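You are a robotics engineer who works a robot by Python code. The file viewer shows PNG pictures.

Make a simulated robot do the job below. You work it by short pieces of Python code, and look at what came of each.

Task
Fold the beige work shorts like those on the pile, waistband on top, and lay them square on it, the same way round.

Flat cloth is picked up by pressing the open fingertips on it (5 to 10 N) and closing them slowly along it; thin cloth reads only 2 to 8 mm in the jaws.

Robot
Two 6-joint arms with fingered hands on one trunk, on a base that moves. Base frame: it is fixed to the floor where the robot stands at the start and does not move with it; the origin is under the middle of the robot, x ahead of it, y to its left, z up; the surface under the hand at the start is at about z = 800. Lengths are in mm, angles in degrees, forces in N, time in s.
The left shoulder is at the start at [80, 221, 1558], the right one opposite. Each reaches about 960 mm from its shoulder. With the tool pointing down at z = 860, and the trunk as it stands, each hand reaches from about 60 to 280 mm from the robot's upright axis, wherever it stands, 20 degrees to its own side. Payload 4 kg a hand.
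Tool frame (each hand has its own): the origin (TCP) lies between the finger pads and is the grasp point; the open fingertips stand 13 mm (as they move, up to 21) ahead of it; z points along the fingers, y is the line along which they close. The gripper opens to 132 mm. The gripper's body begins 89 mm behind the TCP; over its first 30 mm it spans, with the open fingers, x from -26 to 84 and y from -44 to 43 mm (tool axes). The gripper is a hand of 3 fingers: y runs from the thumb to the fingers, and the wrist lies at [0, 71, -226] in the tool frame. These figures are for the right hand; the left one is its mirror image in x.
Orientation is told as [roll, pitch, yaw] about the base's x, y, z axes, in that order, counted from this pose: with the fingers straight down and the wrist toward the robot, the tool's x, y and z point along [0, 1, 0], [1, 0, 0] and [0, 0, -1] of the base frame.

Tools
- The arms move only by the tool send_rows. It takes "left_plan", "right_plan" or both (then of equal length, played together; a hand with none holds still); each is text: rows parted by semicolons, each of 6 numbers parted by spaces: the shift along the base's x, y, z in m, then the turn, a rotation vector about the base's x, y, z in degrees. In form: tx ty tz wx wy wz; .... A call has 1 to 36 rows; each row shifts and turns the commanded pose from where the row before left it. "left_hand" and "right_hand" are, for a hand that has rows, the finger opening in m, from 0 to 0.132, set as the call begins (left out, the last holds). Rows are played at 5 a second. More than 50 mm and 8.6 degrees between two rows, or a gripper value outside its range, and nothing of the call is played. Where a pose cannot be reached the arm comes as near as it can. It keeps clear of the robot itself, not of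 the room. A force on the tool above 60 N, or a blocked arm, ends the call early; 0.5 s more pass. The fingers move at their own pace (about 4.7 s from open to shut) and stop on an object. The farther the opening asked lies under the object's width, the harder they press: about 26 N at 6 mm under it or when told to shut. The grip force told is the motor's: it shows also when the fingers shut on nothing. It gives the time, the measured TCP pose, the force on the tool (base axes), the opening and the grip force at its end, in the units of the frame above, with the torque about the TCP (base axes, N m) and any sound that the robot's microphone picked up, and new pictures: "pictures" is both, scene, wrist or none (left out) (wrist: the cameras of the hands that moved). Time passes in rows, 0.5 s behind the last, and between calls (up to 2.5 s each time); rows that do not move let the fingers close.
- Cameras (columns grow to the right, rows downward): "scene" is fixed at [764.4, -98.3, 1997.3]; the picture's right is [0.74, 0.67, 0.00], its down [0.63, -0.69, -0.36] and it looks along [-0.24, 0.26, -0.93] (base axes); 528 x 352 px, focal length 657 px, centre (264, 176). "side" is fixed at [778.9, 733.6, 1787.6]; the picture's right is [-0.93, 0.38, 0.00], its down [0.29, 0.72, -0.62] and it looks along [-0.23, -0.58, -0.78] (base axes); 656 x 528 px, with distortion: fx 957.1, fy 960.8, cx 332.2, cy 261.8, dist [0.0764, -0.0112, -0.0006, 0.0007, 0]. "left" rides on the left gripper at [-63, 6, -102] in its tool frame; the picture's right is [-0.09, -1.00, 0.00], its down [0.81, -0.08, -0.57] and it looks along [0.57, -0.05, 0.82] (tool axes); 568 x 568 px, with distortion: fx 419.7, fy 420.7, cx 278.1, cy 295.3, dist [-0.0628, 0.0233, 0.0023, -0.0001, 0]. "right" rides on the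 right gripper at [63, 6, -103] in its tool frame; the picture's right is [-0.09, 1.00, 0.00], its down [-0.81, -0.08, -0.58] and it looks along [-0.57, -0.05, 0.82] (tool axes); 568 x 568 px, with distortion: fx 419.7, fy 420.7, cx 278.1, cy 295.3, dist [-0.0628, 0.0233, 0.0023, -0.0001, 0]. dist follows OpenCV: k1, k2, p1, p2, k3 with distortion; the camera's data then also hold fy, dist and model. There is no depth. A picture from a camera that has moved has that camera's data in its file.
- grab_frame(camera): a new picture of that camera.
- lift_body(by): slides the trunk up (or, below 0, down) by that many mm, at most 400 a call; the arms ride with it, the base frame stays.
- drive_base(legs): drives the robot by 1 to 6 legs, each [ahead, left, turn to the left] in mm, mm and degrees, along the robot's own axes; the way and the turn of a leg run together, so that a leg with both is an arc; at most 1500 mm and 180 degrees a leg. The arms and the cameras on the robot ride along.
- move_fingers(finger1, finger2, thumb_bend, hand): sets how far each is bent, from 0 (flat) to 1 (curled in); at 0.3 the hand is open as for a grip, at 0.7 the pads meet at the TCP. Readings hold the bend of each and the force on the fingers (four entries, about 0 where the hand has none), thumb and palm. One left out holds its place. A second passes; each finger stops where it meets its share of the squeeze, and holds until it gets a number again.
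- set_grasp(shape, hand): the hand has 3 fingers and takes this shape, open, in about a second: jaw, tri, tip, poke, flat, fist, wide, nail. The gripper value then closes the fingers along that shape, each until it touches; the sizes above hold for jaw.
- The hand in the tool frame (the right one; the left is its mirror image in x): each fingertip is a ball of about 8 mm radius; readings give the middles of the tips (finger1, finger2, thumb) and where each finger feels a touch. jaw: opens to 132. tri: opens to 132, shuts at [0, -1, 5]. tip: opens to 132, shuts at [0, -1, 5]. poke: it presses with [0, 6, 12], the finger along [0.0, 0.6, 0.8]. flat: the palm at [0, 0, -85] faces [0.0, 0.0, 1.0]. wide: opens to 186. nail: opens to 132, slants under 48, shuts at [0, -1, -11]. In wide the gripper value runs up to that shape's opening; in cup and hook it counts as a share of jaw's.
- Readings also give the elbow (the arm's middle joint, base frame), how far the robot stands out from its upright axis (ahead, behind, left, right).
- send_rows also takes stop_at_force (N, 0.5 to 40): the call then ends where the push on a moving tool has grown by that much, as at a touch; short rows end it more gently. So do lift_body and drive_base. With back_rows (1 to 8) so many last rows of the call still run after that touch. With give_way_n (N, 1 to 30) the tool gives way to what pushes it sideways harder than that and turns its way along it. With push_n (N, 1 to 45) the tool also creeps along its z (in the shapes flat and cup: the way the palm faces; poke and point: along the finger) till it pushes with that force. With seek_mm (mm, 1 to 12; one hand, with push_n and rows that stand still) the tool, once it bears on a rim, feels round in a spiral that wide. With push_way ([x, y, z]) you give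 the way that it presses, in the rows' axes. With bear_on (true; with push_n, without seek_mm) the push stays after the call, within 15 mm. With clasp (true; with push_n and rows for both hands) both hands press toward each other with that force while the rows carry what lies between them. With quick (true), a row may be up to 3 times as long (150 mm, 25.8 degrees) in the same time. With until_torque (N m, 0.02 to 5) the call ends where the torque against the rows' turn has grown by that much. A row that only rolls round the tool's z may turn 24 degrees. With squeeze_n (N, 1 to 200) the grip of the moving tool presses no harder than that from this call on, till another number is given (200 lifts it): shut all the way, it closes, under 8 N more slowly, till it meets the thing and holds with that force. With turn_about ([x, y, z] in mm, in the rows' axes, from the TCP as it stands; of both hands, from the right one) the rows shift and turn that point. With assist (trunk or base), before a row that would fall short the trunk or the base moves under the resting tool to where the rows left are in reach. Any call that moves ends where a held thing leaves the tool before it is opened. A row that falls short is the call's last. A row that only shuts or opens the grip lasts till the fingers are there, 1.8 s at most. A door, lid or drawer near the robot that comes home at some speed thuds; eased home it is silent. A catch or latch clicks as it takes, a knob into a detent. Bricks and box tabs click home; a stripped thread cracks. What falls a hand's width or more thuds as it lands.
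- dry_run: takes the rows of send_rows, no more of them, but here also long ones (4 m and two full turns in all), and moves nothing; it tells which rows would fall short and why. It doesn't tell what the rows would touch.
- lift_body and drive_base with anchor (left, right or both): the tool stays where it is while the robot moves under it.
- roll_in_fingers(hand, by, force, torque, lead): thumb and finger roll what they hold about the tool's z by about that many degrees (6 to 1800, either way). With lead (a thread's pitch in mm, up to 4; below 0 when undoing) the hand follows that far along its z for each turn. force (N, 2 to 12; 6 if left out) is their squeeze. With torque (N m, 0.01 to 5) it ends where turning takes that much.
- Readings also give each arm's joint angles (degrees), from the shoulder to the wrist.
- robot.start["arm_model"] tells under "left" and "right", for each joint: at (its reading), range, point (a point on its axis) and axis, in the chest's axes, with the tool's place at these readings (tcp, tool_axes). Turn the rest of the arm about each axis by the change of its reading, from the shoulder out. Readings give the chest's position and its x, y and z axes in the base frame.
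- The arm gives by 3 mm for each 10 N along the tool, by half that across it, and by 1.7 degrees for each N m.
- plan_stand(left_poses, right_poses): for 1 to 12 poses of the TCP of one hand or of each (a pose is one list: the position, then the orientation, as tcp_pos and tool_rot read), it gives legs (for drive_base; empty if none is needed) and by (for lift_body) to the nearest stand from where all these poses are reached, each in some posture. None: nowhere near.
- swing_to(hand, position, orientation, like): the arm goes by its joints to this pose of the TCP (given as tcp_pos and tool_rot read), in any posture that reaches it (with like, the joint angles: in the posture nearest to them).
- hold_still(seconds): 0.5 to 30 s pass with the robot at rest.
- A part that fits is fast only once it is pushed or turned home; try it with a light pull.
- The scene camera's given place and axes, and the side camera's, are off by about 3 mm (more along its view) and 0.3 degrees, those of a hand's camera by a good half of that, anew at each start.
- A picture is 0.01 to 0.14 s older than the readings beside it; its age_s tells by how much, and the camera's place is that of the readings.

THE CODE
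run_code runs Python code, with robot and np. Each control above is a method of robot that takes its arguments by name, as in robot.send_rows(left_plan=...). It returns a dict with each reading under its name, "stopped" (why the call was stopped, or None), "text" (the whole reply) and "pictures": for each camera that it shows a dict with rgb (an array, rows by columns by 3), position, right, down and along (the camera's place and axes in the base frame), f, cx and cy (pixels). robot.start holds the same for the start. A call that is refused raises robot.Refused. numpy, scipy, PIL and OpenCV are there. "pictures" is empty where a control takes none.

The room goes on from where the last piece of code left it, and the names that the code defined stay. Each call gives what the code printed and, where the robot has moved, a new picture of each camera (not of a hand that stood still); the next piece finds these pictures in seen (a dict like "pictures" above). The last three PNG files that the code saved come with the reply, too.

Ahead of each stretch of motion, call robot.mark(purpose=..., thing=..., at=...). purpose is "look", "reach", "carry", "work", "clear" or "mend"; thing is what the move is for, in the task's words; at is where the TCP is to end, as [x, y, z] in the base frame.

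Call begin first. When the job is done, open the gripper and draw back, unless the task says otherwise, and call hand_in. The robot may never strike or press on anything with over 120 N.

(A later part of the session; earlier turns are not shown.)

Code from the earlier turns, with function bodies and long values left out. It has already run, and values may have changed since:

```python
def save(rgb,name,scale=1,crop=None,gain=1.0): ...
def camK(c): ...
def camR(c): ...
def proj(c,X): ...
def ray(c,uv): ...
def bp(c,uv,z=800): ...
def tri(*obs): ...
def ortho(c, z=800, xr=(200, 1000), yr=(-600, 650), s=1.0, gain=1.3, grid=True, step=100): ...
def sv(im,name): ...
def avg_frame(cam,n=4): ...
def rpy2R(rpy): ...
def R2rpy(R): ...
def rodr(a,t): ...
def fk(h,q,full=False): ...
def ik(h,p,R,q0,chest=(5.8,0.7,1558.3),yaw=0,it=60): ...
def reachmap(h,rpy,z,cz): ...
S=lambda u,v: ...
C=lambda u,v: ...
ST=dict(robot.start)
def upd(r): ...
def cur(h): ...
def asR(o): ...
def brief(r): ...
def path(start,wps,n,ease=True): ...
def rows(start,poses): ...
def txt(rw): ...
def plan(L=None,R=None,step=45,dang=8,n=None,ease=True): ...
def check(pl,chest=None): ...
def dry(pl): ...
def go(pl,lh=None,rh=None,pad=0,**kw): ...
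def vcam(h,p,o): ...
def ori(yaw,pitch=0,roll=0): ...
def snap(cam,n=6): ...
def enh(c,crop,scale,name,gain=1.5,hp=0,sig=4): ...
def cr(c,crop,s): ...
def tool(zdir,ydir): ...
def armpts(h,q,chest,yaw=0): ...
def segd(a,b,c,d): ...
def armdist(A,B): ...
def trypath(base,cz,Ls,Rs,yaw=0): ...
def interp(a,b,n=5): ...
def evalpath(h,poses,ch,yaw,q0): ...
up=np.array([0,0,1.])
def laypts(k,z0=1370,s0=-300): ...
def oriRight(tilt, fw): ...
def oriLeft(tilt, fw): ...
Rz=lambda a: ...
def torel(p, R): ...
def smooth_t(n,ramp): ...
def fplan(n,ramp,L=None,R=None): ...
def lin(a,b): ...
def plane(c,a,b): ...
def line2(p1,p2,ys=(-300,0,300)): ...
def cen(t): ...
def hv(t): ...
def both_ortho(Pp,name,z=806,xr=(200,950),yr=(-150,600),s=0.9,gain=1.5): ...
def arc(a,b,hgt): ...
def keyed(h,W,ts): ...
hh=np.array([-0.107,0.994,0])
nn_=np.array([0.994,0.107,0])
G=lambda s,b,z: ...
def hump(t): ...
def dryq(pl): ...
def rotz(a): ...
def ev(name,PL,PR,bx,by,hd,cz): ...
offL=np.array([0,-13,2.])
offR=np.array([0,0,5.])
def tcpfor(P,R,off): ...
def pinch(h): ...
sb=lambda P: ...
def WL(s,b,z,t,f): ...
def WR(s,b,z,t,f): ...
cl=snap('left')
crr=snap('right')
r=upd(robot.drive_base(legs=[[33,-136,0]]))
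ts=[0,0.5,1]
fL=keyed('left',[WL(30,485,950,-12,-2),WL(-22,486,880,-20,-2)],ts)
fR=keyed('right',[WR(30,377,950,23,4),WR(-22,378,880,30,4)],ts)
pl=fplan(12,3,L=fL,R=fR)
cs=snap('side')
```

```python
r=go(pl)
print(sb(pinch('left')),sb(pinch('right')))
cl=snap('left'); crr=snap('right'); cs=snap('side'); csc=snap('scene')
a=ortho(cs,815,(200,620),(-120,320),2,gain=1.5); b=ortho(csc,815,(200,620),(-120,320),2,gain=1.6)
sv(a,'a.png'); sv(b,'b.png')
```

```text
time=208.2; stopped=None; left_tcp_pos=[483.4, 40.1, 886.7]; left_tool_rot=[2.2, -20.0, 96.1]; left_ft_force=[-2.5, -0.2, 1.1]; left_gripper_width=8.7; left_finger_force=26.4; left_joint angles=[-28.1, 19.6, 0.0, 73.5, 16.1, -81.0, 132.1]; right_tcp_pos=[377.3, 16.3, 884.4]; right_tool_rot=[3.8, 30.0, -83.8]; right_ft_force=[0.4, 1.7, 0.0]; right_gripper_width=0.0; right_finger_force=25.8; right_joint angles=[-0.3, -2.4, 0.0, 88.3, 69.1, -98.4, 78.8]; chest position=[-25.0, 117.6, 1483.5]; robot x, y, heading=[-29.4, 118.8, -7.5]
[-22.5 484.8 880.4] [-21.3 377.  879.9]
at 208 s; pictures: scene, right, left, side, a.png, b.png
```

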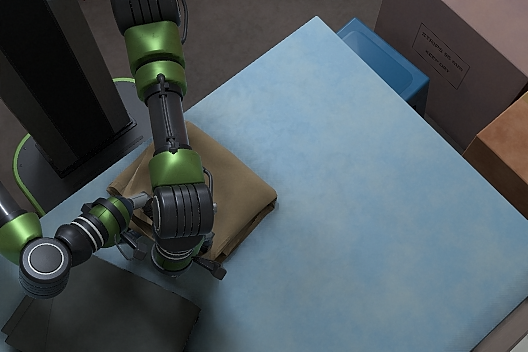

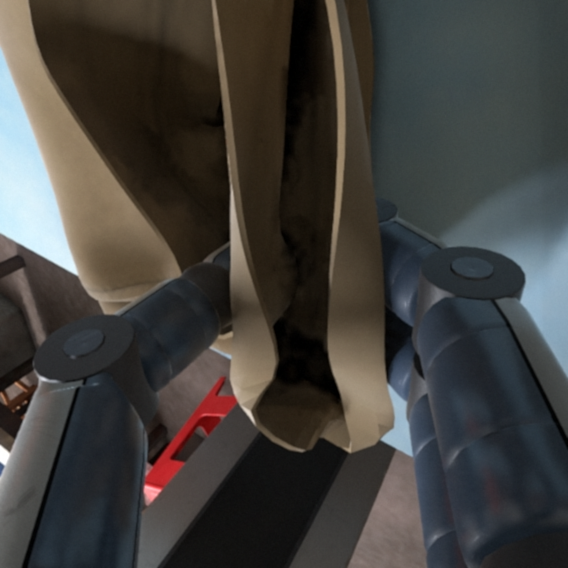

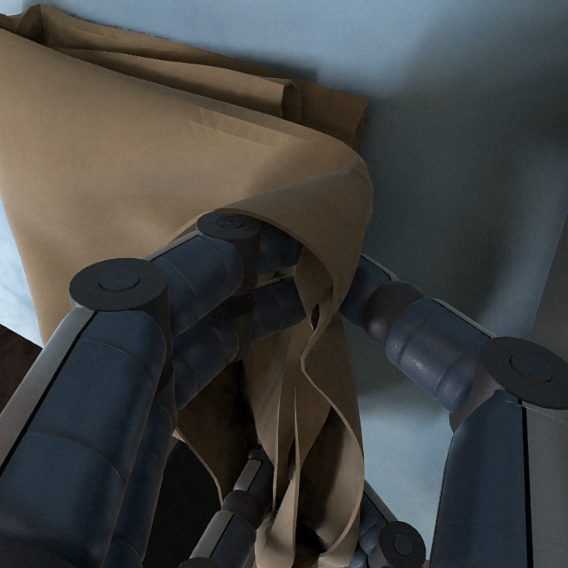

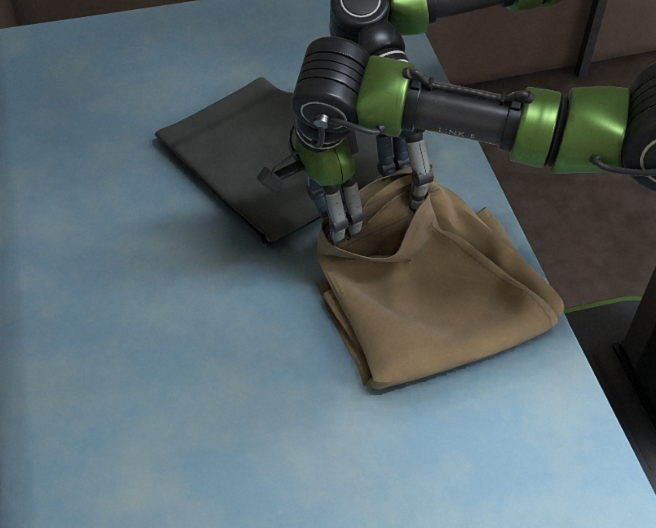

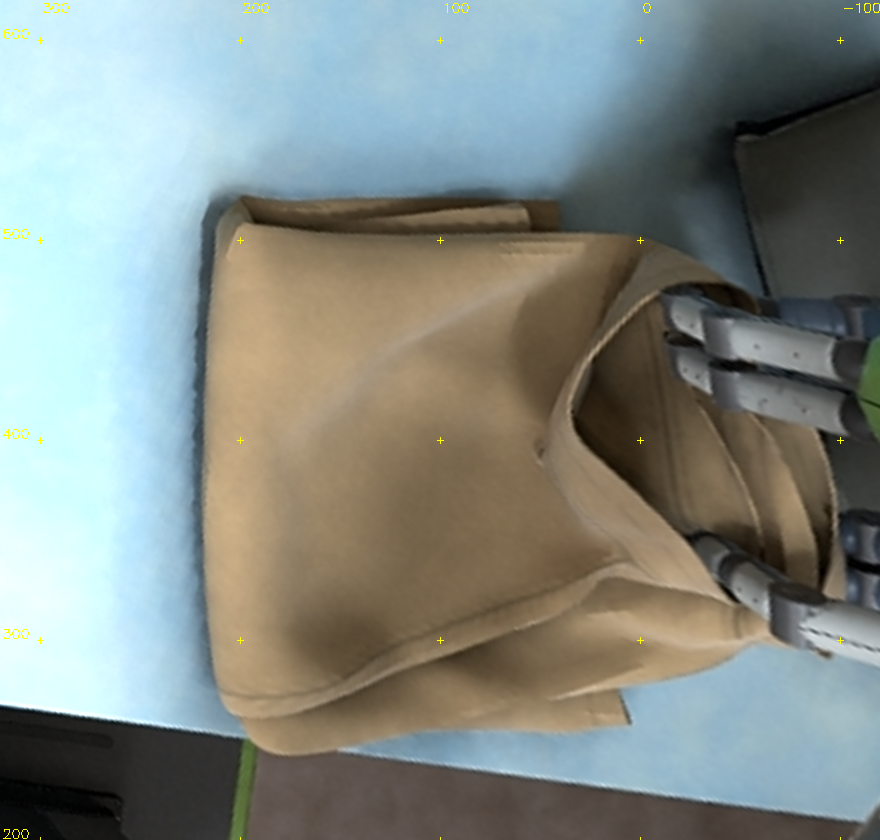

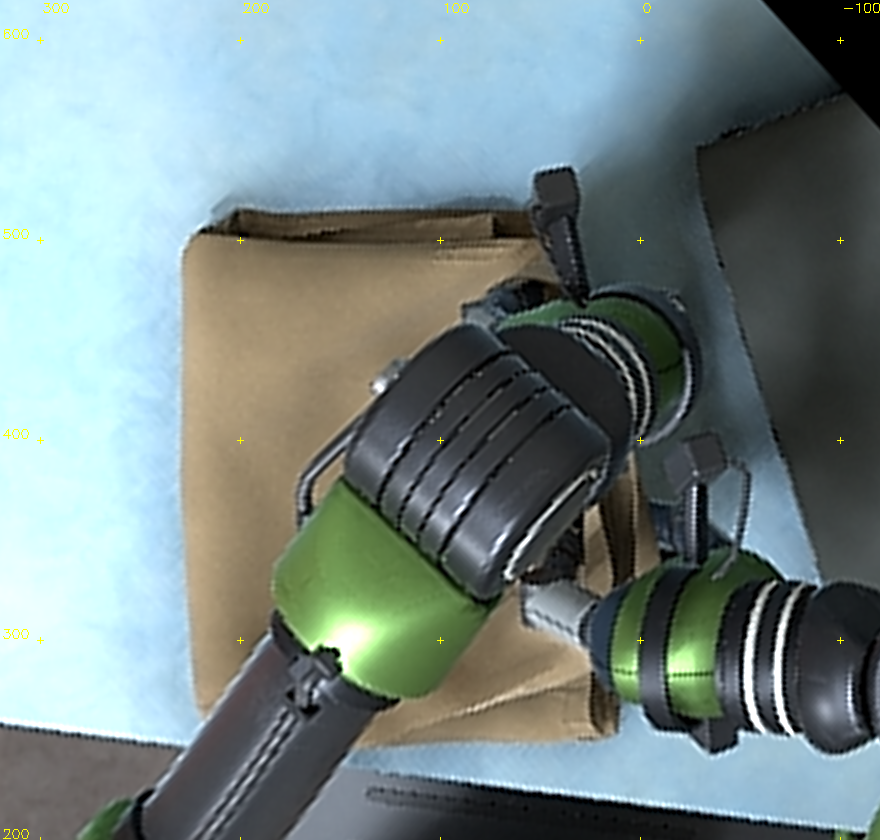

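```python
pl=plan(L=[WL(-47,488,856,-24,-2)],R=[WR(-60,381,855,30,4)],step=10,dang=3,n=5)
q=dryq(pl); print(q)
if 'short' not in q:
    r=go(pl)
    print(sb(pinch('left')),sb(pinch('right')))
    cl=snap('left'); crr=snap('right'); cs=snap('side'); csc=snap('scene')
    a=ortho(cs,815,(200,620),(-120,320),2,gain=1.5); b=ortho(csc,815,(200,620),(-120,320),2,gain=1.6)
    sv(a,'a.png'); sv(b,'b.png')
```

```text
every row is in reach
time=210.1; stopped=None; left_tcp_pos=[489.2, 16.0, 863.0]; left_tool_rot=[1.8, -23.8, 96.1]; left_ft_force=[-2.2, -0.6, 1.3]; left_gripper_width=8.7; left_finger_force=25.8; left_joint angles=[-31.1, 25.5, 0.0, 60.5, 12.8, -75.5, 133.8]; right_tcp_pos=[385.0, -21.4, 859.0]; right_tool_rot=[3.8, 30.1, -83.8]; right_ft_force=[0.4, 2.6, -0.1]; right_gripper_width=0.0; right_finger_force=25.7; right_joint angles=[5.3, 0.7, 0.0, 80.6, 67.4, -101.9, 72.4]; chest position=[-24.7, 117.2, 1483.5]; robot x, y, heading=[-29.4, 118.8, -7.5]
[-46.6 488.  856. ] [-59.6 380.6 854.5]
at 210 s; pictures: scene, right, left, side, a.png, b.png
```

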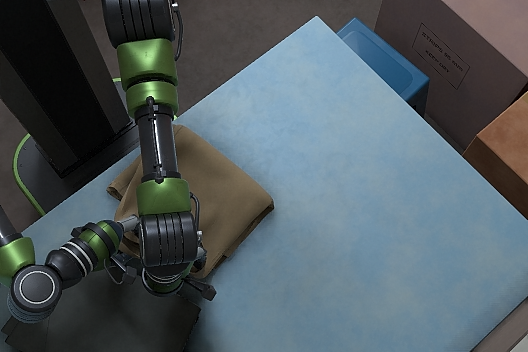

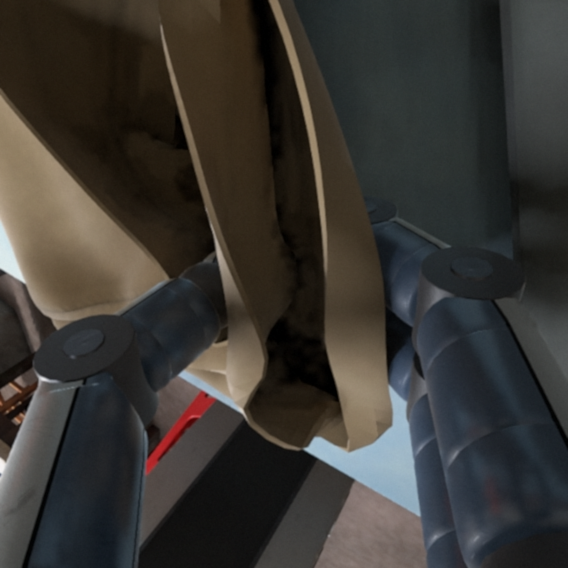

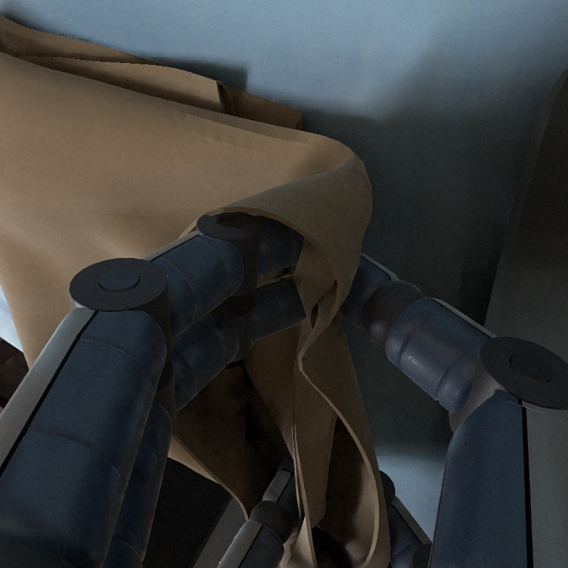

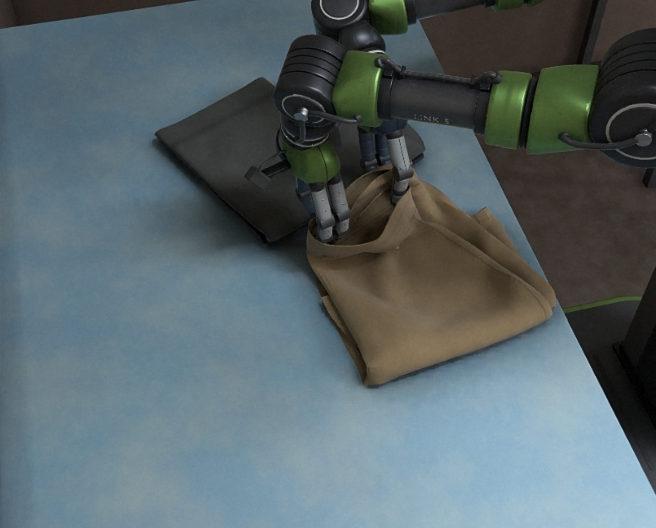

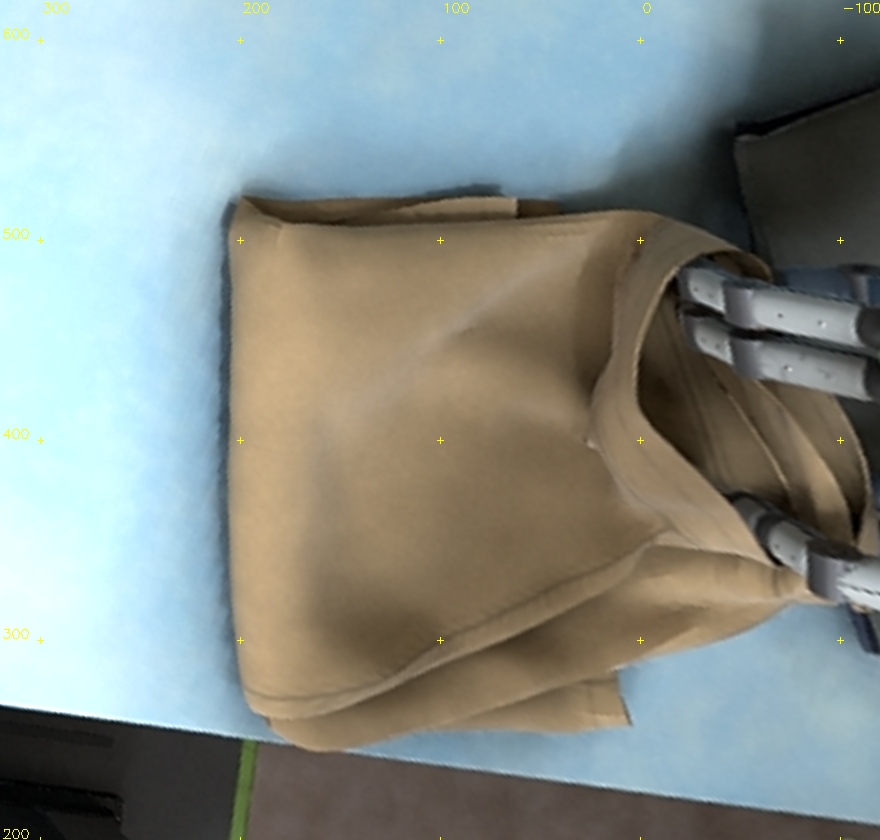

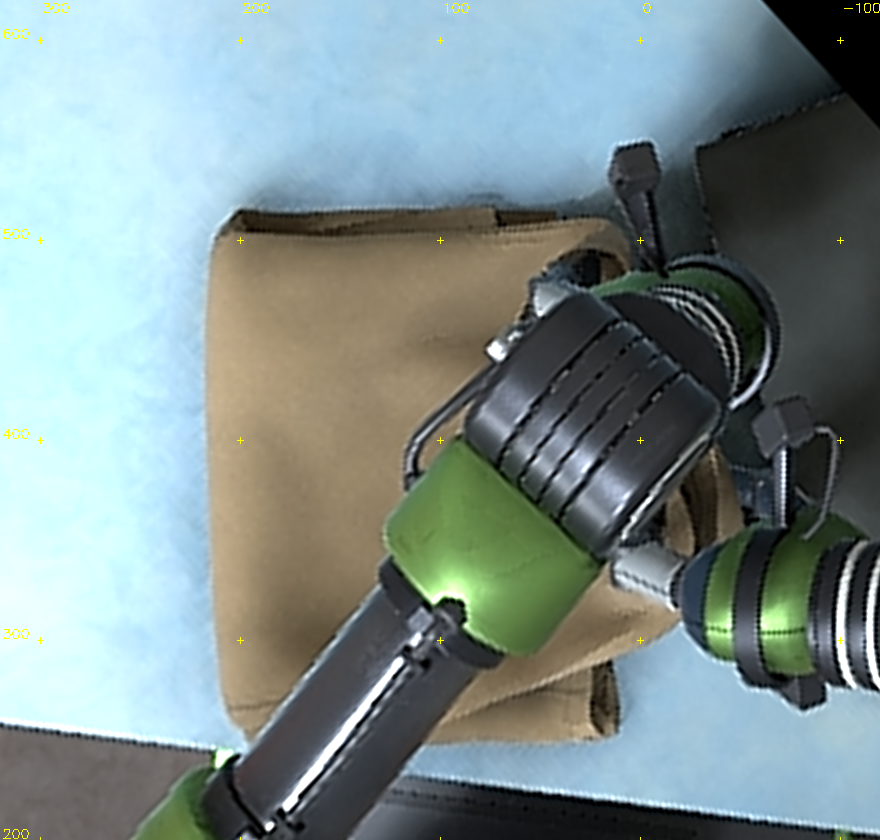

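```python
n=9
rl=np.zeros((n,6)); rr=np.zeros((n,6))
w=np.array([0,0,0,0.1,0.2,0.25,0.25,0.15,0.05])
rr[:,:3]=np.outer(w,(-28*nn_-5*up)/1000); rl[:,:3]=np.outer(w,(2*nn_-5*up)/1000)
print(robot.dry_run(left_plan=txt(rl),right_plan=txt(rr))['text'][:150])
r=upd(robot.send_rows(left_plan=txt(rl),right_plan=txt(rr),left_hand=0.034,right_hand=0.030)); brief(r)
cl=snap('left'); crr=snap('right'); cs=snap('side'); csc=snap('scene')
a=ortho(cs,815,(200,620),(-120,320),2,gain=1.5); sv(a,'a.png')
enh(cl,(0,0,568,568),1.6,'l.png',gain=1.8)
enh(crr,(0,0,568,568),1.6,'r.png',gain=1.8)
```

```text
every row is in reach
left fingertips at the last pose, as now bent (base frame): [[504.0, 16.0, 852.0], [480.0, 13.0, 853.0], [493.0, 0.0, 848.0]]
ri
time=213.6; stopped=None; left_tcp_pos=[491.6, 17.9, 857.6]; left_tool_rot=[2.1, -24.2, 96.0]; left_ft_force=[-0.5, -0.4, 0.7]; left_gripper_width=35.3; left_finger_force=0.1; left_joint angles=[-30.9, 26.2, 0.0, 58.3, 12.8, -74.6, 133.3]; right_tcp_pos=[356.9, -25.3, 854.2]; right_tool_rot=[3.9, 30.1, -83.7]; right_ft_force=[-1.1, 1.5, 1.7]; right_gripper_width=30.8; right_finger_force=0.0; right_joint angles=[6.9, -3.2, 0.0, 84.0, 66.9, -103.1, 71.3]; chest position=[-25.0, 117.2, 1483.5]; robot x, y, heading=[-29.4, 118.8, -7.5]
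at 214 s; pictures: scene, right, left, side, a.png, l.png, r.png
```

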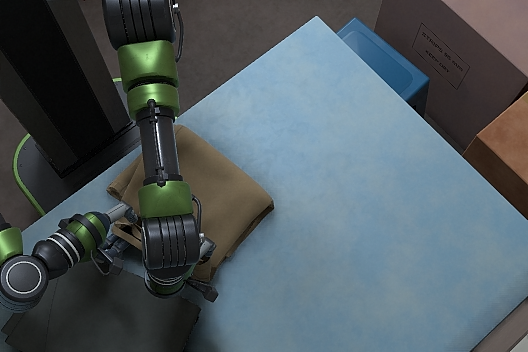

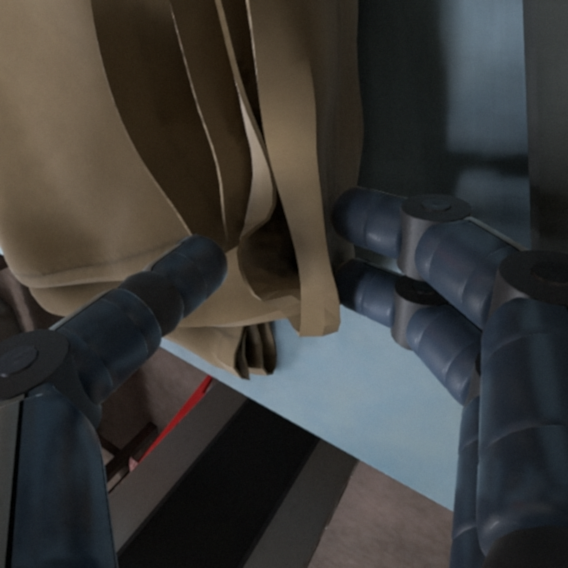

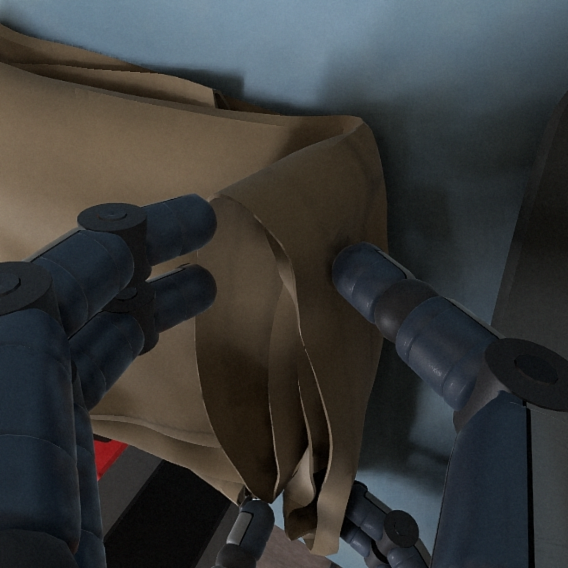

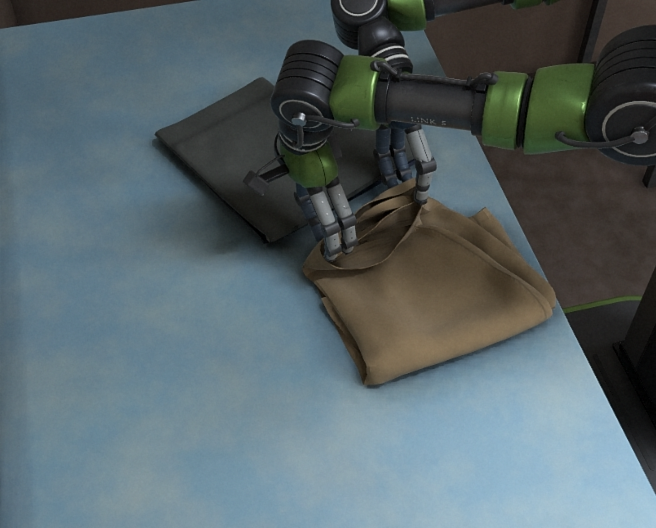

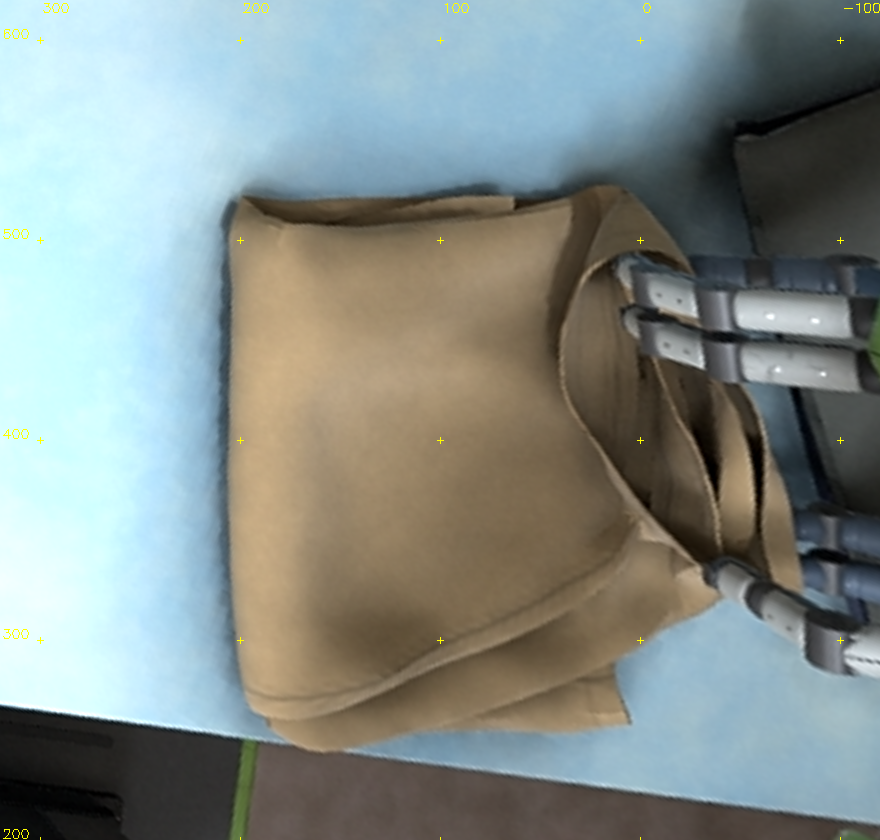

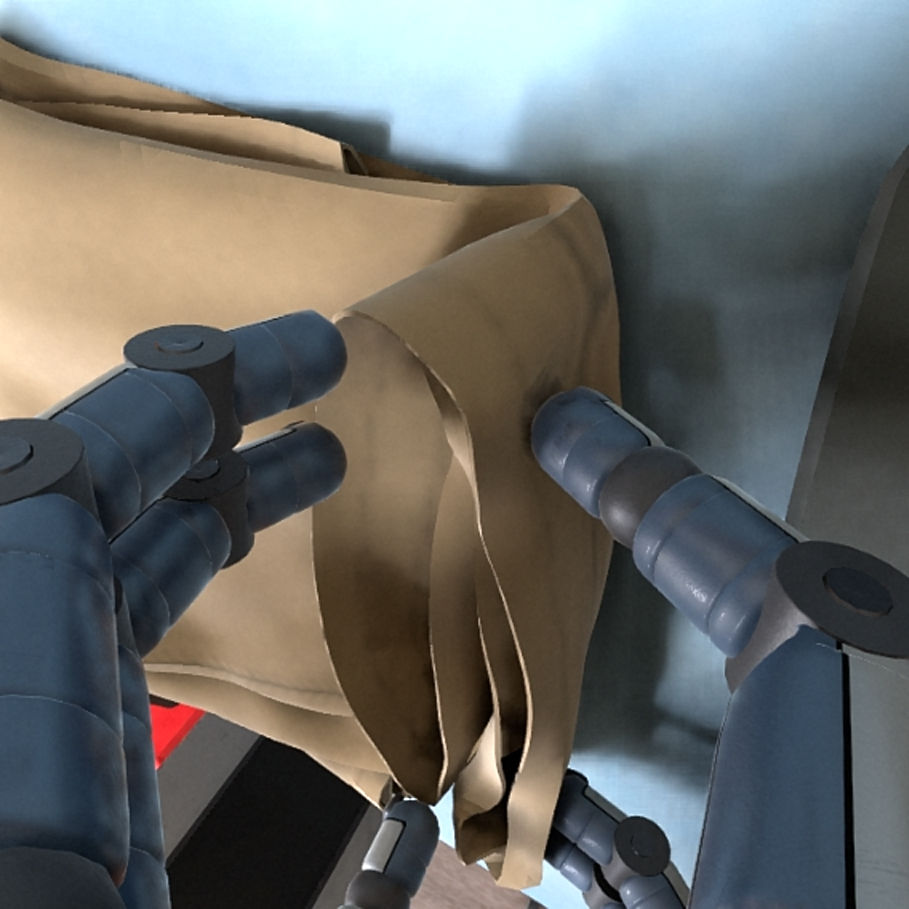

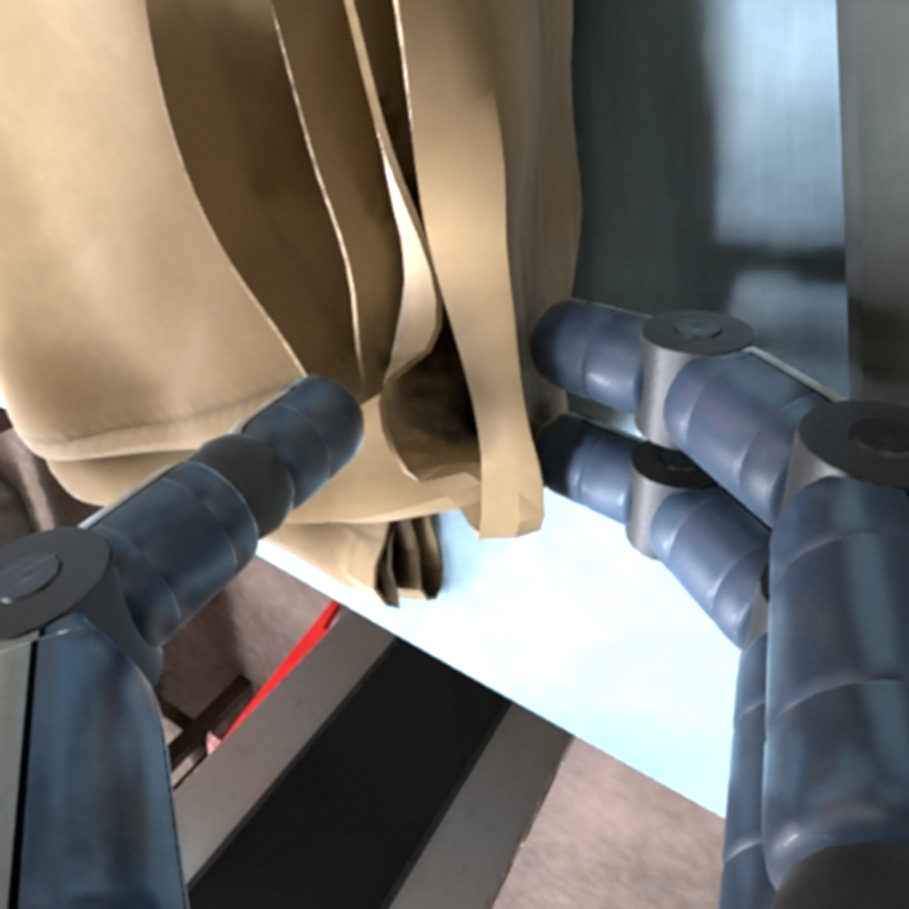

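```python
pL,_=cur('left'); pR,_=cur('right')
Ry=rotz(-4)
ts=[0,0.22,0.62,1]
fL=keyed('left',[(pL+[0,-10,55],oriLeft(-20,-2)),((484,120,945),Ry@oriLeft(2,0)),((478,205,915),Ry@oriLeft(15,0))],ts)
fR=keyed('right',[(pR+[-3,-10,55],oriRight(25,3)),((318,100,945),Ry@oriRight(5,0)),((297,200,915),Ry@oriRight(-12,0))],ts)
pl=fplan(15,2.5,L=fL,R=fR); check(pl); q=dryq(pl); print(q)
if 'short' not in q:
    robot.mark(purpose='reach',thing='cross fold of the beige work shorts',at=[478,185,822])
    r=go(pl,lh=0.1,rh=0.1)
    cl=snap('left'); crr=snap('right'); cs=snap('side'); csc=snap('scene')
    b=ortho(csc,815,(200,620),(-120,320),2,gain=1.6); sv(b,'b.png')
    enh(cl,(0,0,568,568),1.6,'l.png',gain=1.5)
    enh(crr,(0,0,568,568),1.6,'r.png',gain=1.5)
```

```text
left max step 29.7 4.5
right max step 36.8 4.1
left rows 15 worst 0.1 at 0 q_end [  8.6   1.8   0.   95.   55.1 -93.   96.5]
right rows 15 worst 0.1 at 7 q_end [-53.9   3.3   0.   99.3  20.  -82.9 135.1]
every row is in reach
time=218.0; stopped=None; left_tcp_pos=[477.7, 205.2, 914.8]; left_tool_rot=[-0.2, 15.0, 92.4]; left_ft_force=[-2.6, -1.3, 1.7]; left_gripper_width=100.3; left_finger_force=0.1; left_joint angles=[8.3, 1.1, 0.0, 96.2, 55.0, -92.6, 96.8]; right_tcp_pos=[297.8, 200.4, 915.1]; right_tool_rot=[0.4, -12.1, -88.1]; right_ft_force=[-0.2, -0.5, 0.5]; right_gripper_width=101.5; right_finger_force=0.0; right_joint angles=[-54.3, 2.8, 0.0, 100.3, 19.3, -82.8, 135.4]; chest position=[-25.6, 119.4, 1483.5]; robot x, y, heading=[-29.4, 118.8, -7.5]
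at 218 s; pictures: scene, right, left, side, b.png, l.png, r.png
```

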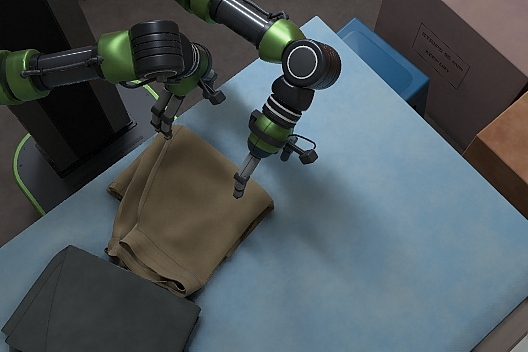

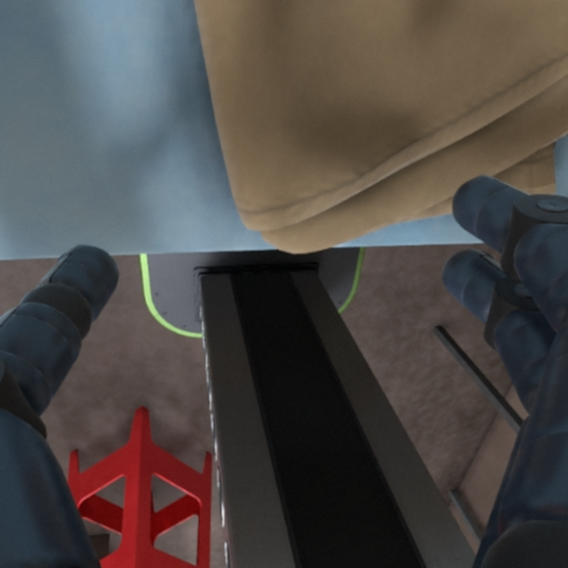

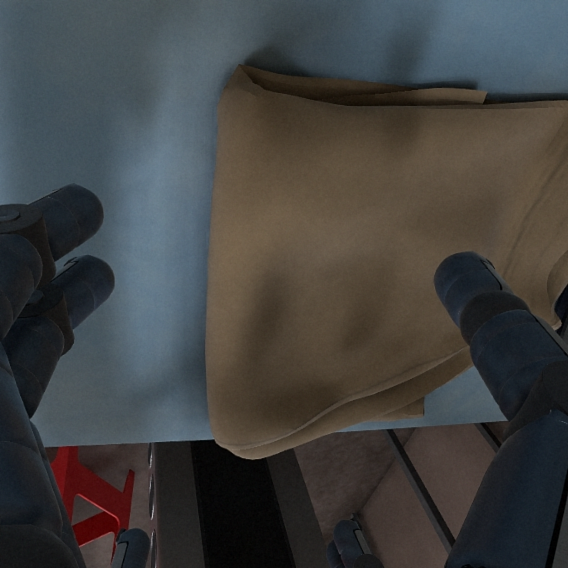

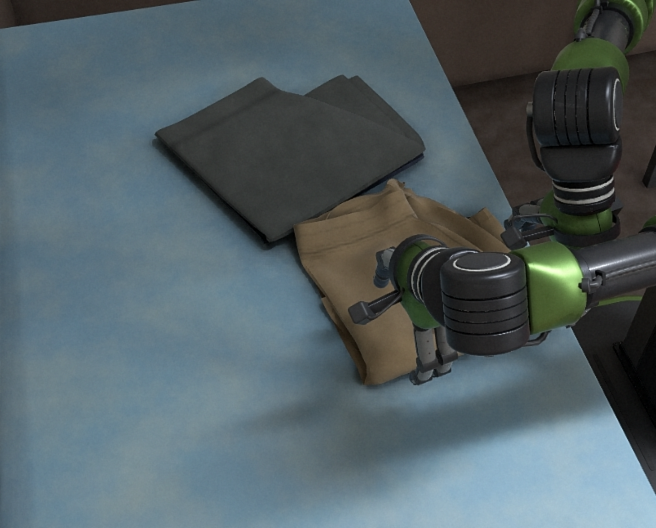

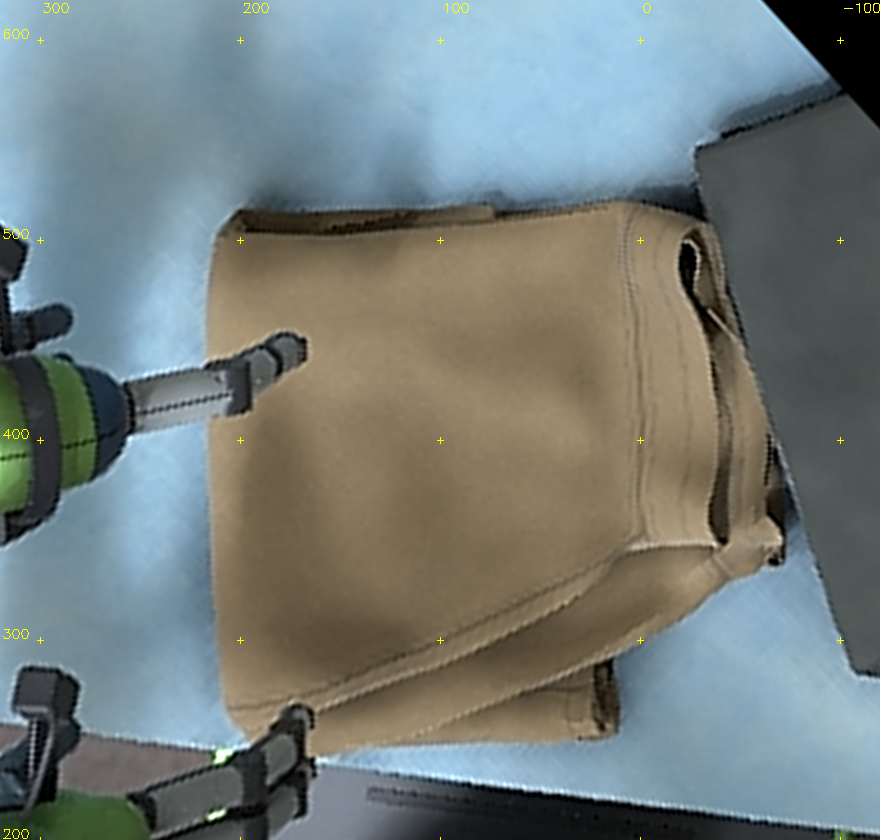

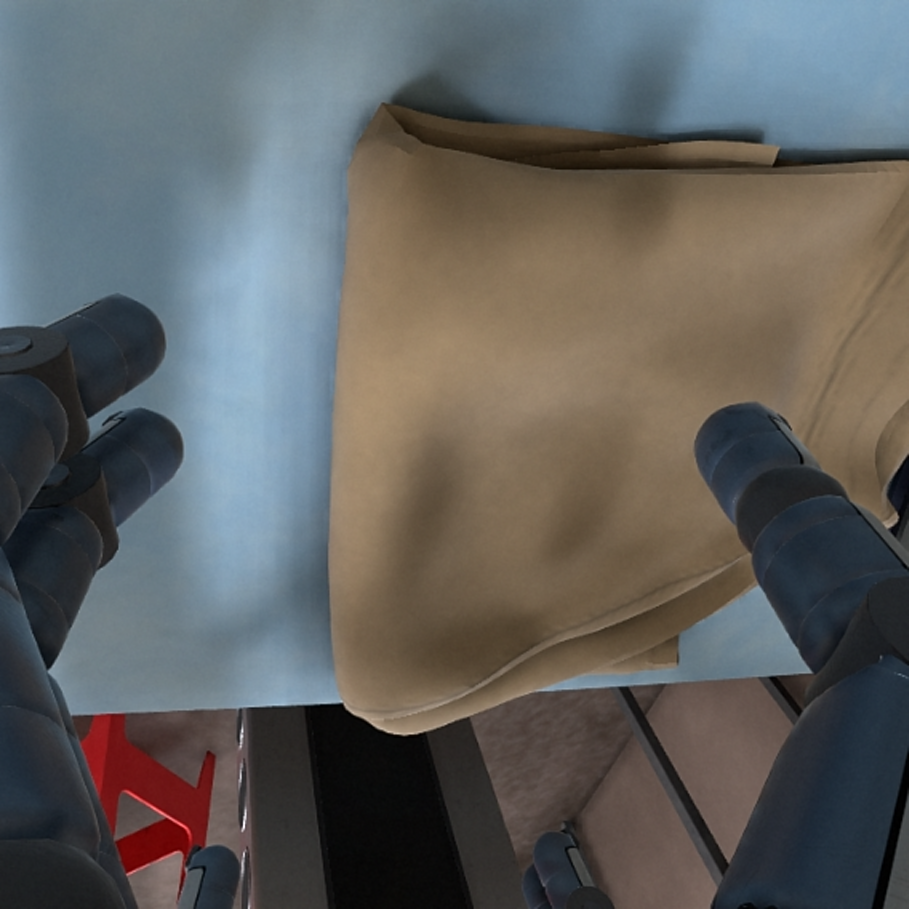

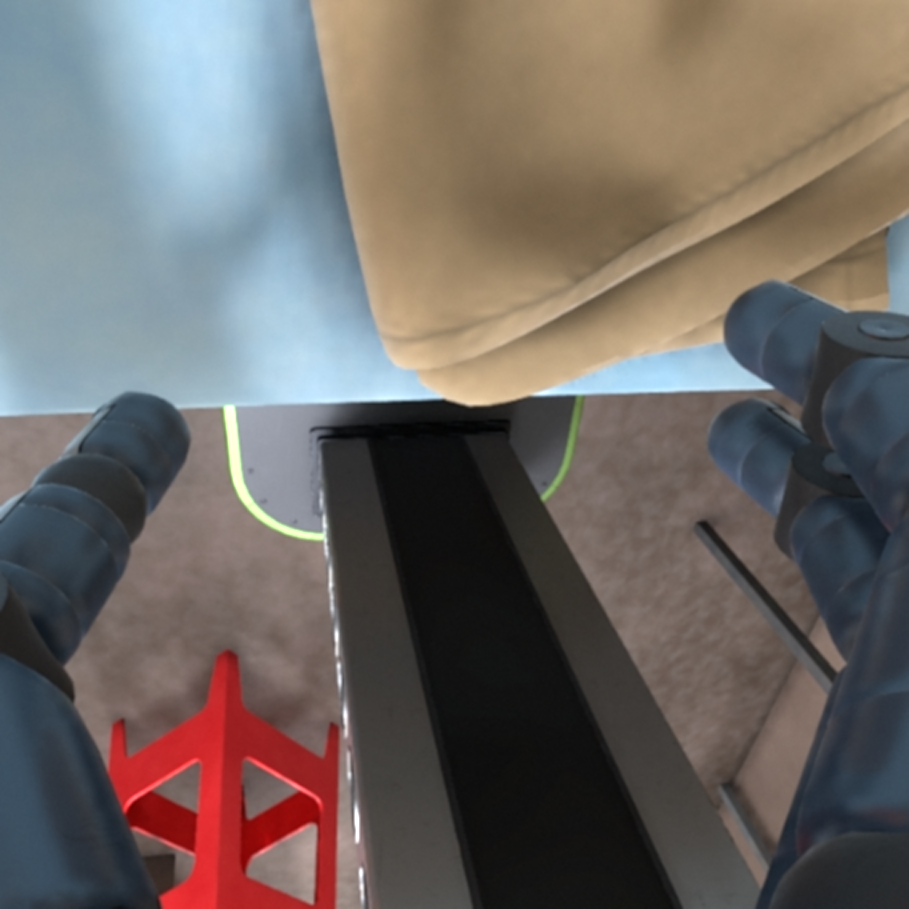

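```python
fl=cr(cl,(0,0),1.6); fr=cr(crr,(0,0),1.6)
print(cl['position'],crr['position'])
for z in (803,812,822,832,842):
    print(z,'L sil',[bp(*fl(*uv),z)[:2].round(0).tolist() for uv in [(385,103),(349,175),(340,330),(330,520),(335,660),(345,707)]],
      'R sil',[bp(*fr(*uv),z)[:2].round(0).tolist() for uv in [(311,0),(341,170),(370,300),(390,360)]])
print('inner corner',tri(fl(405,736),fr(470,406)))
print('outer corner',tri(fl(365,718),fr(410,369)))
print('hem near',tri(fl(678,666),fr(889,308)))
print('top leg far hem', [bp(*fl(779,147),z) for z in (808,815,822)])
enh(cs,(290,170,440,400),4.2,'s.png',gain=1.6)
enh(cl,(190,40,330,160),6.5,'l.png',gain=2.2)
enh(csc,(90,110,290,310),4.6,'sc.png',gain=1.6)
```

```text
[ 538.7  239.7 1012.5] [ 359.4  218.8 1017.6]
803 L sil [[518.0, 198.0], [497.0, 207.0], [448.0, 207.0], [367.0, 207.0], [281.0, 202.0], [243.0, 196.0]] R sil [[367.0, 209.0], [325.0, 207.0], [284.0, 203.0], [262.0, 198.0]]
812 L sil [[518.0, 200.0], [499.0, 208.0], [452.0, 209.0], [374.0, 209.0], [292.0, 204.0], [256.0, 197.0]] R sil [[367.0, 209.0], [326.0, 207.0], [287.0, 203.0], [266.0, 199.0]]
822 L sil [[519.0, 202.0], [501.0, 210.0], [456.0, 210.0], [382.0, 210.0], [304.0, 206.0], [270.0, 200.0]] R sil [[367.0, 209.0], [328.0, 208.0], [291.0, 204.0], [270.0, 200.0]]
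832 L sil [[520.0, 204.0], [503.0, 212.0], [461.0, 212.0], [391.0, 212.0], [317.0, 207.0], [284.0, 202.0]] R sil [[366.0, 210.0], [329.0, 208.0], [294.0, 205.0], [275.0, 201.0]]
842 L sil [[522.0, 206.0], [505.0, 213.0], [465.0, 213.0], [399.0, 213.0], [329.0, 209.0], [298.0, 204.0]] R sil [[366.0, 210.0], [331.0, 209.0], [298.0, 206.0], [279.0, 202.0]]
inner corner (array([255.1, 174.4, 832. ]), [3.5849259234181505, 5.287444313588555])
outer corner (array([269.8, 193.2, 829.2]), [2.4835643921266684, 3.639094130944827])
hem near (array([264.4,  15.9, 822.8]), [0.7039984522448453, 1.1075090020381557])
top leg far hem [array([520.3,  64.6, 808. ]), array([520.9,  70.5, 815. ]), array([521.6,  76.5, 822. ])]
at 218 s; pictures: s.png, l.png, sc.png
```

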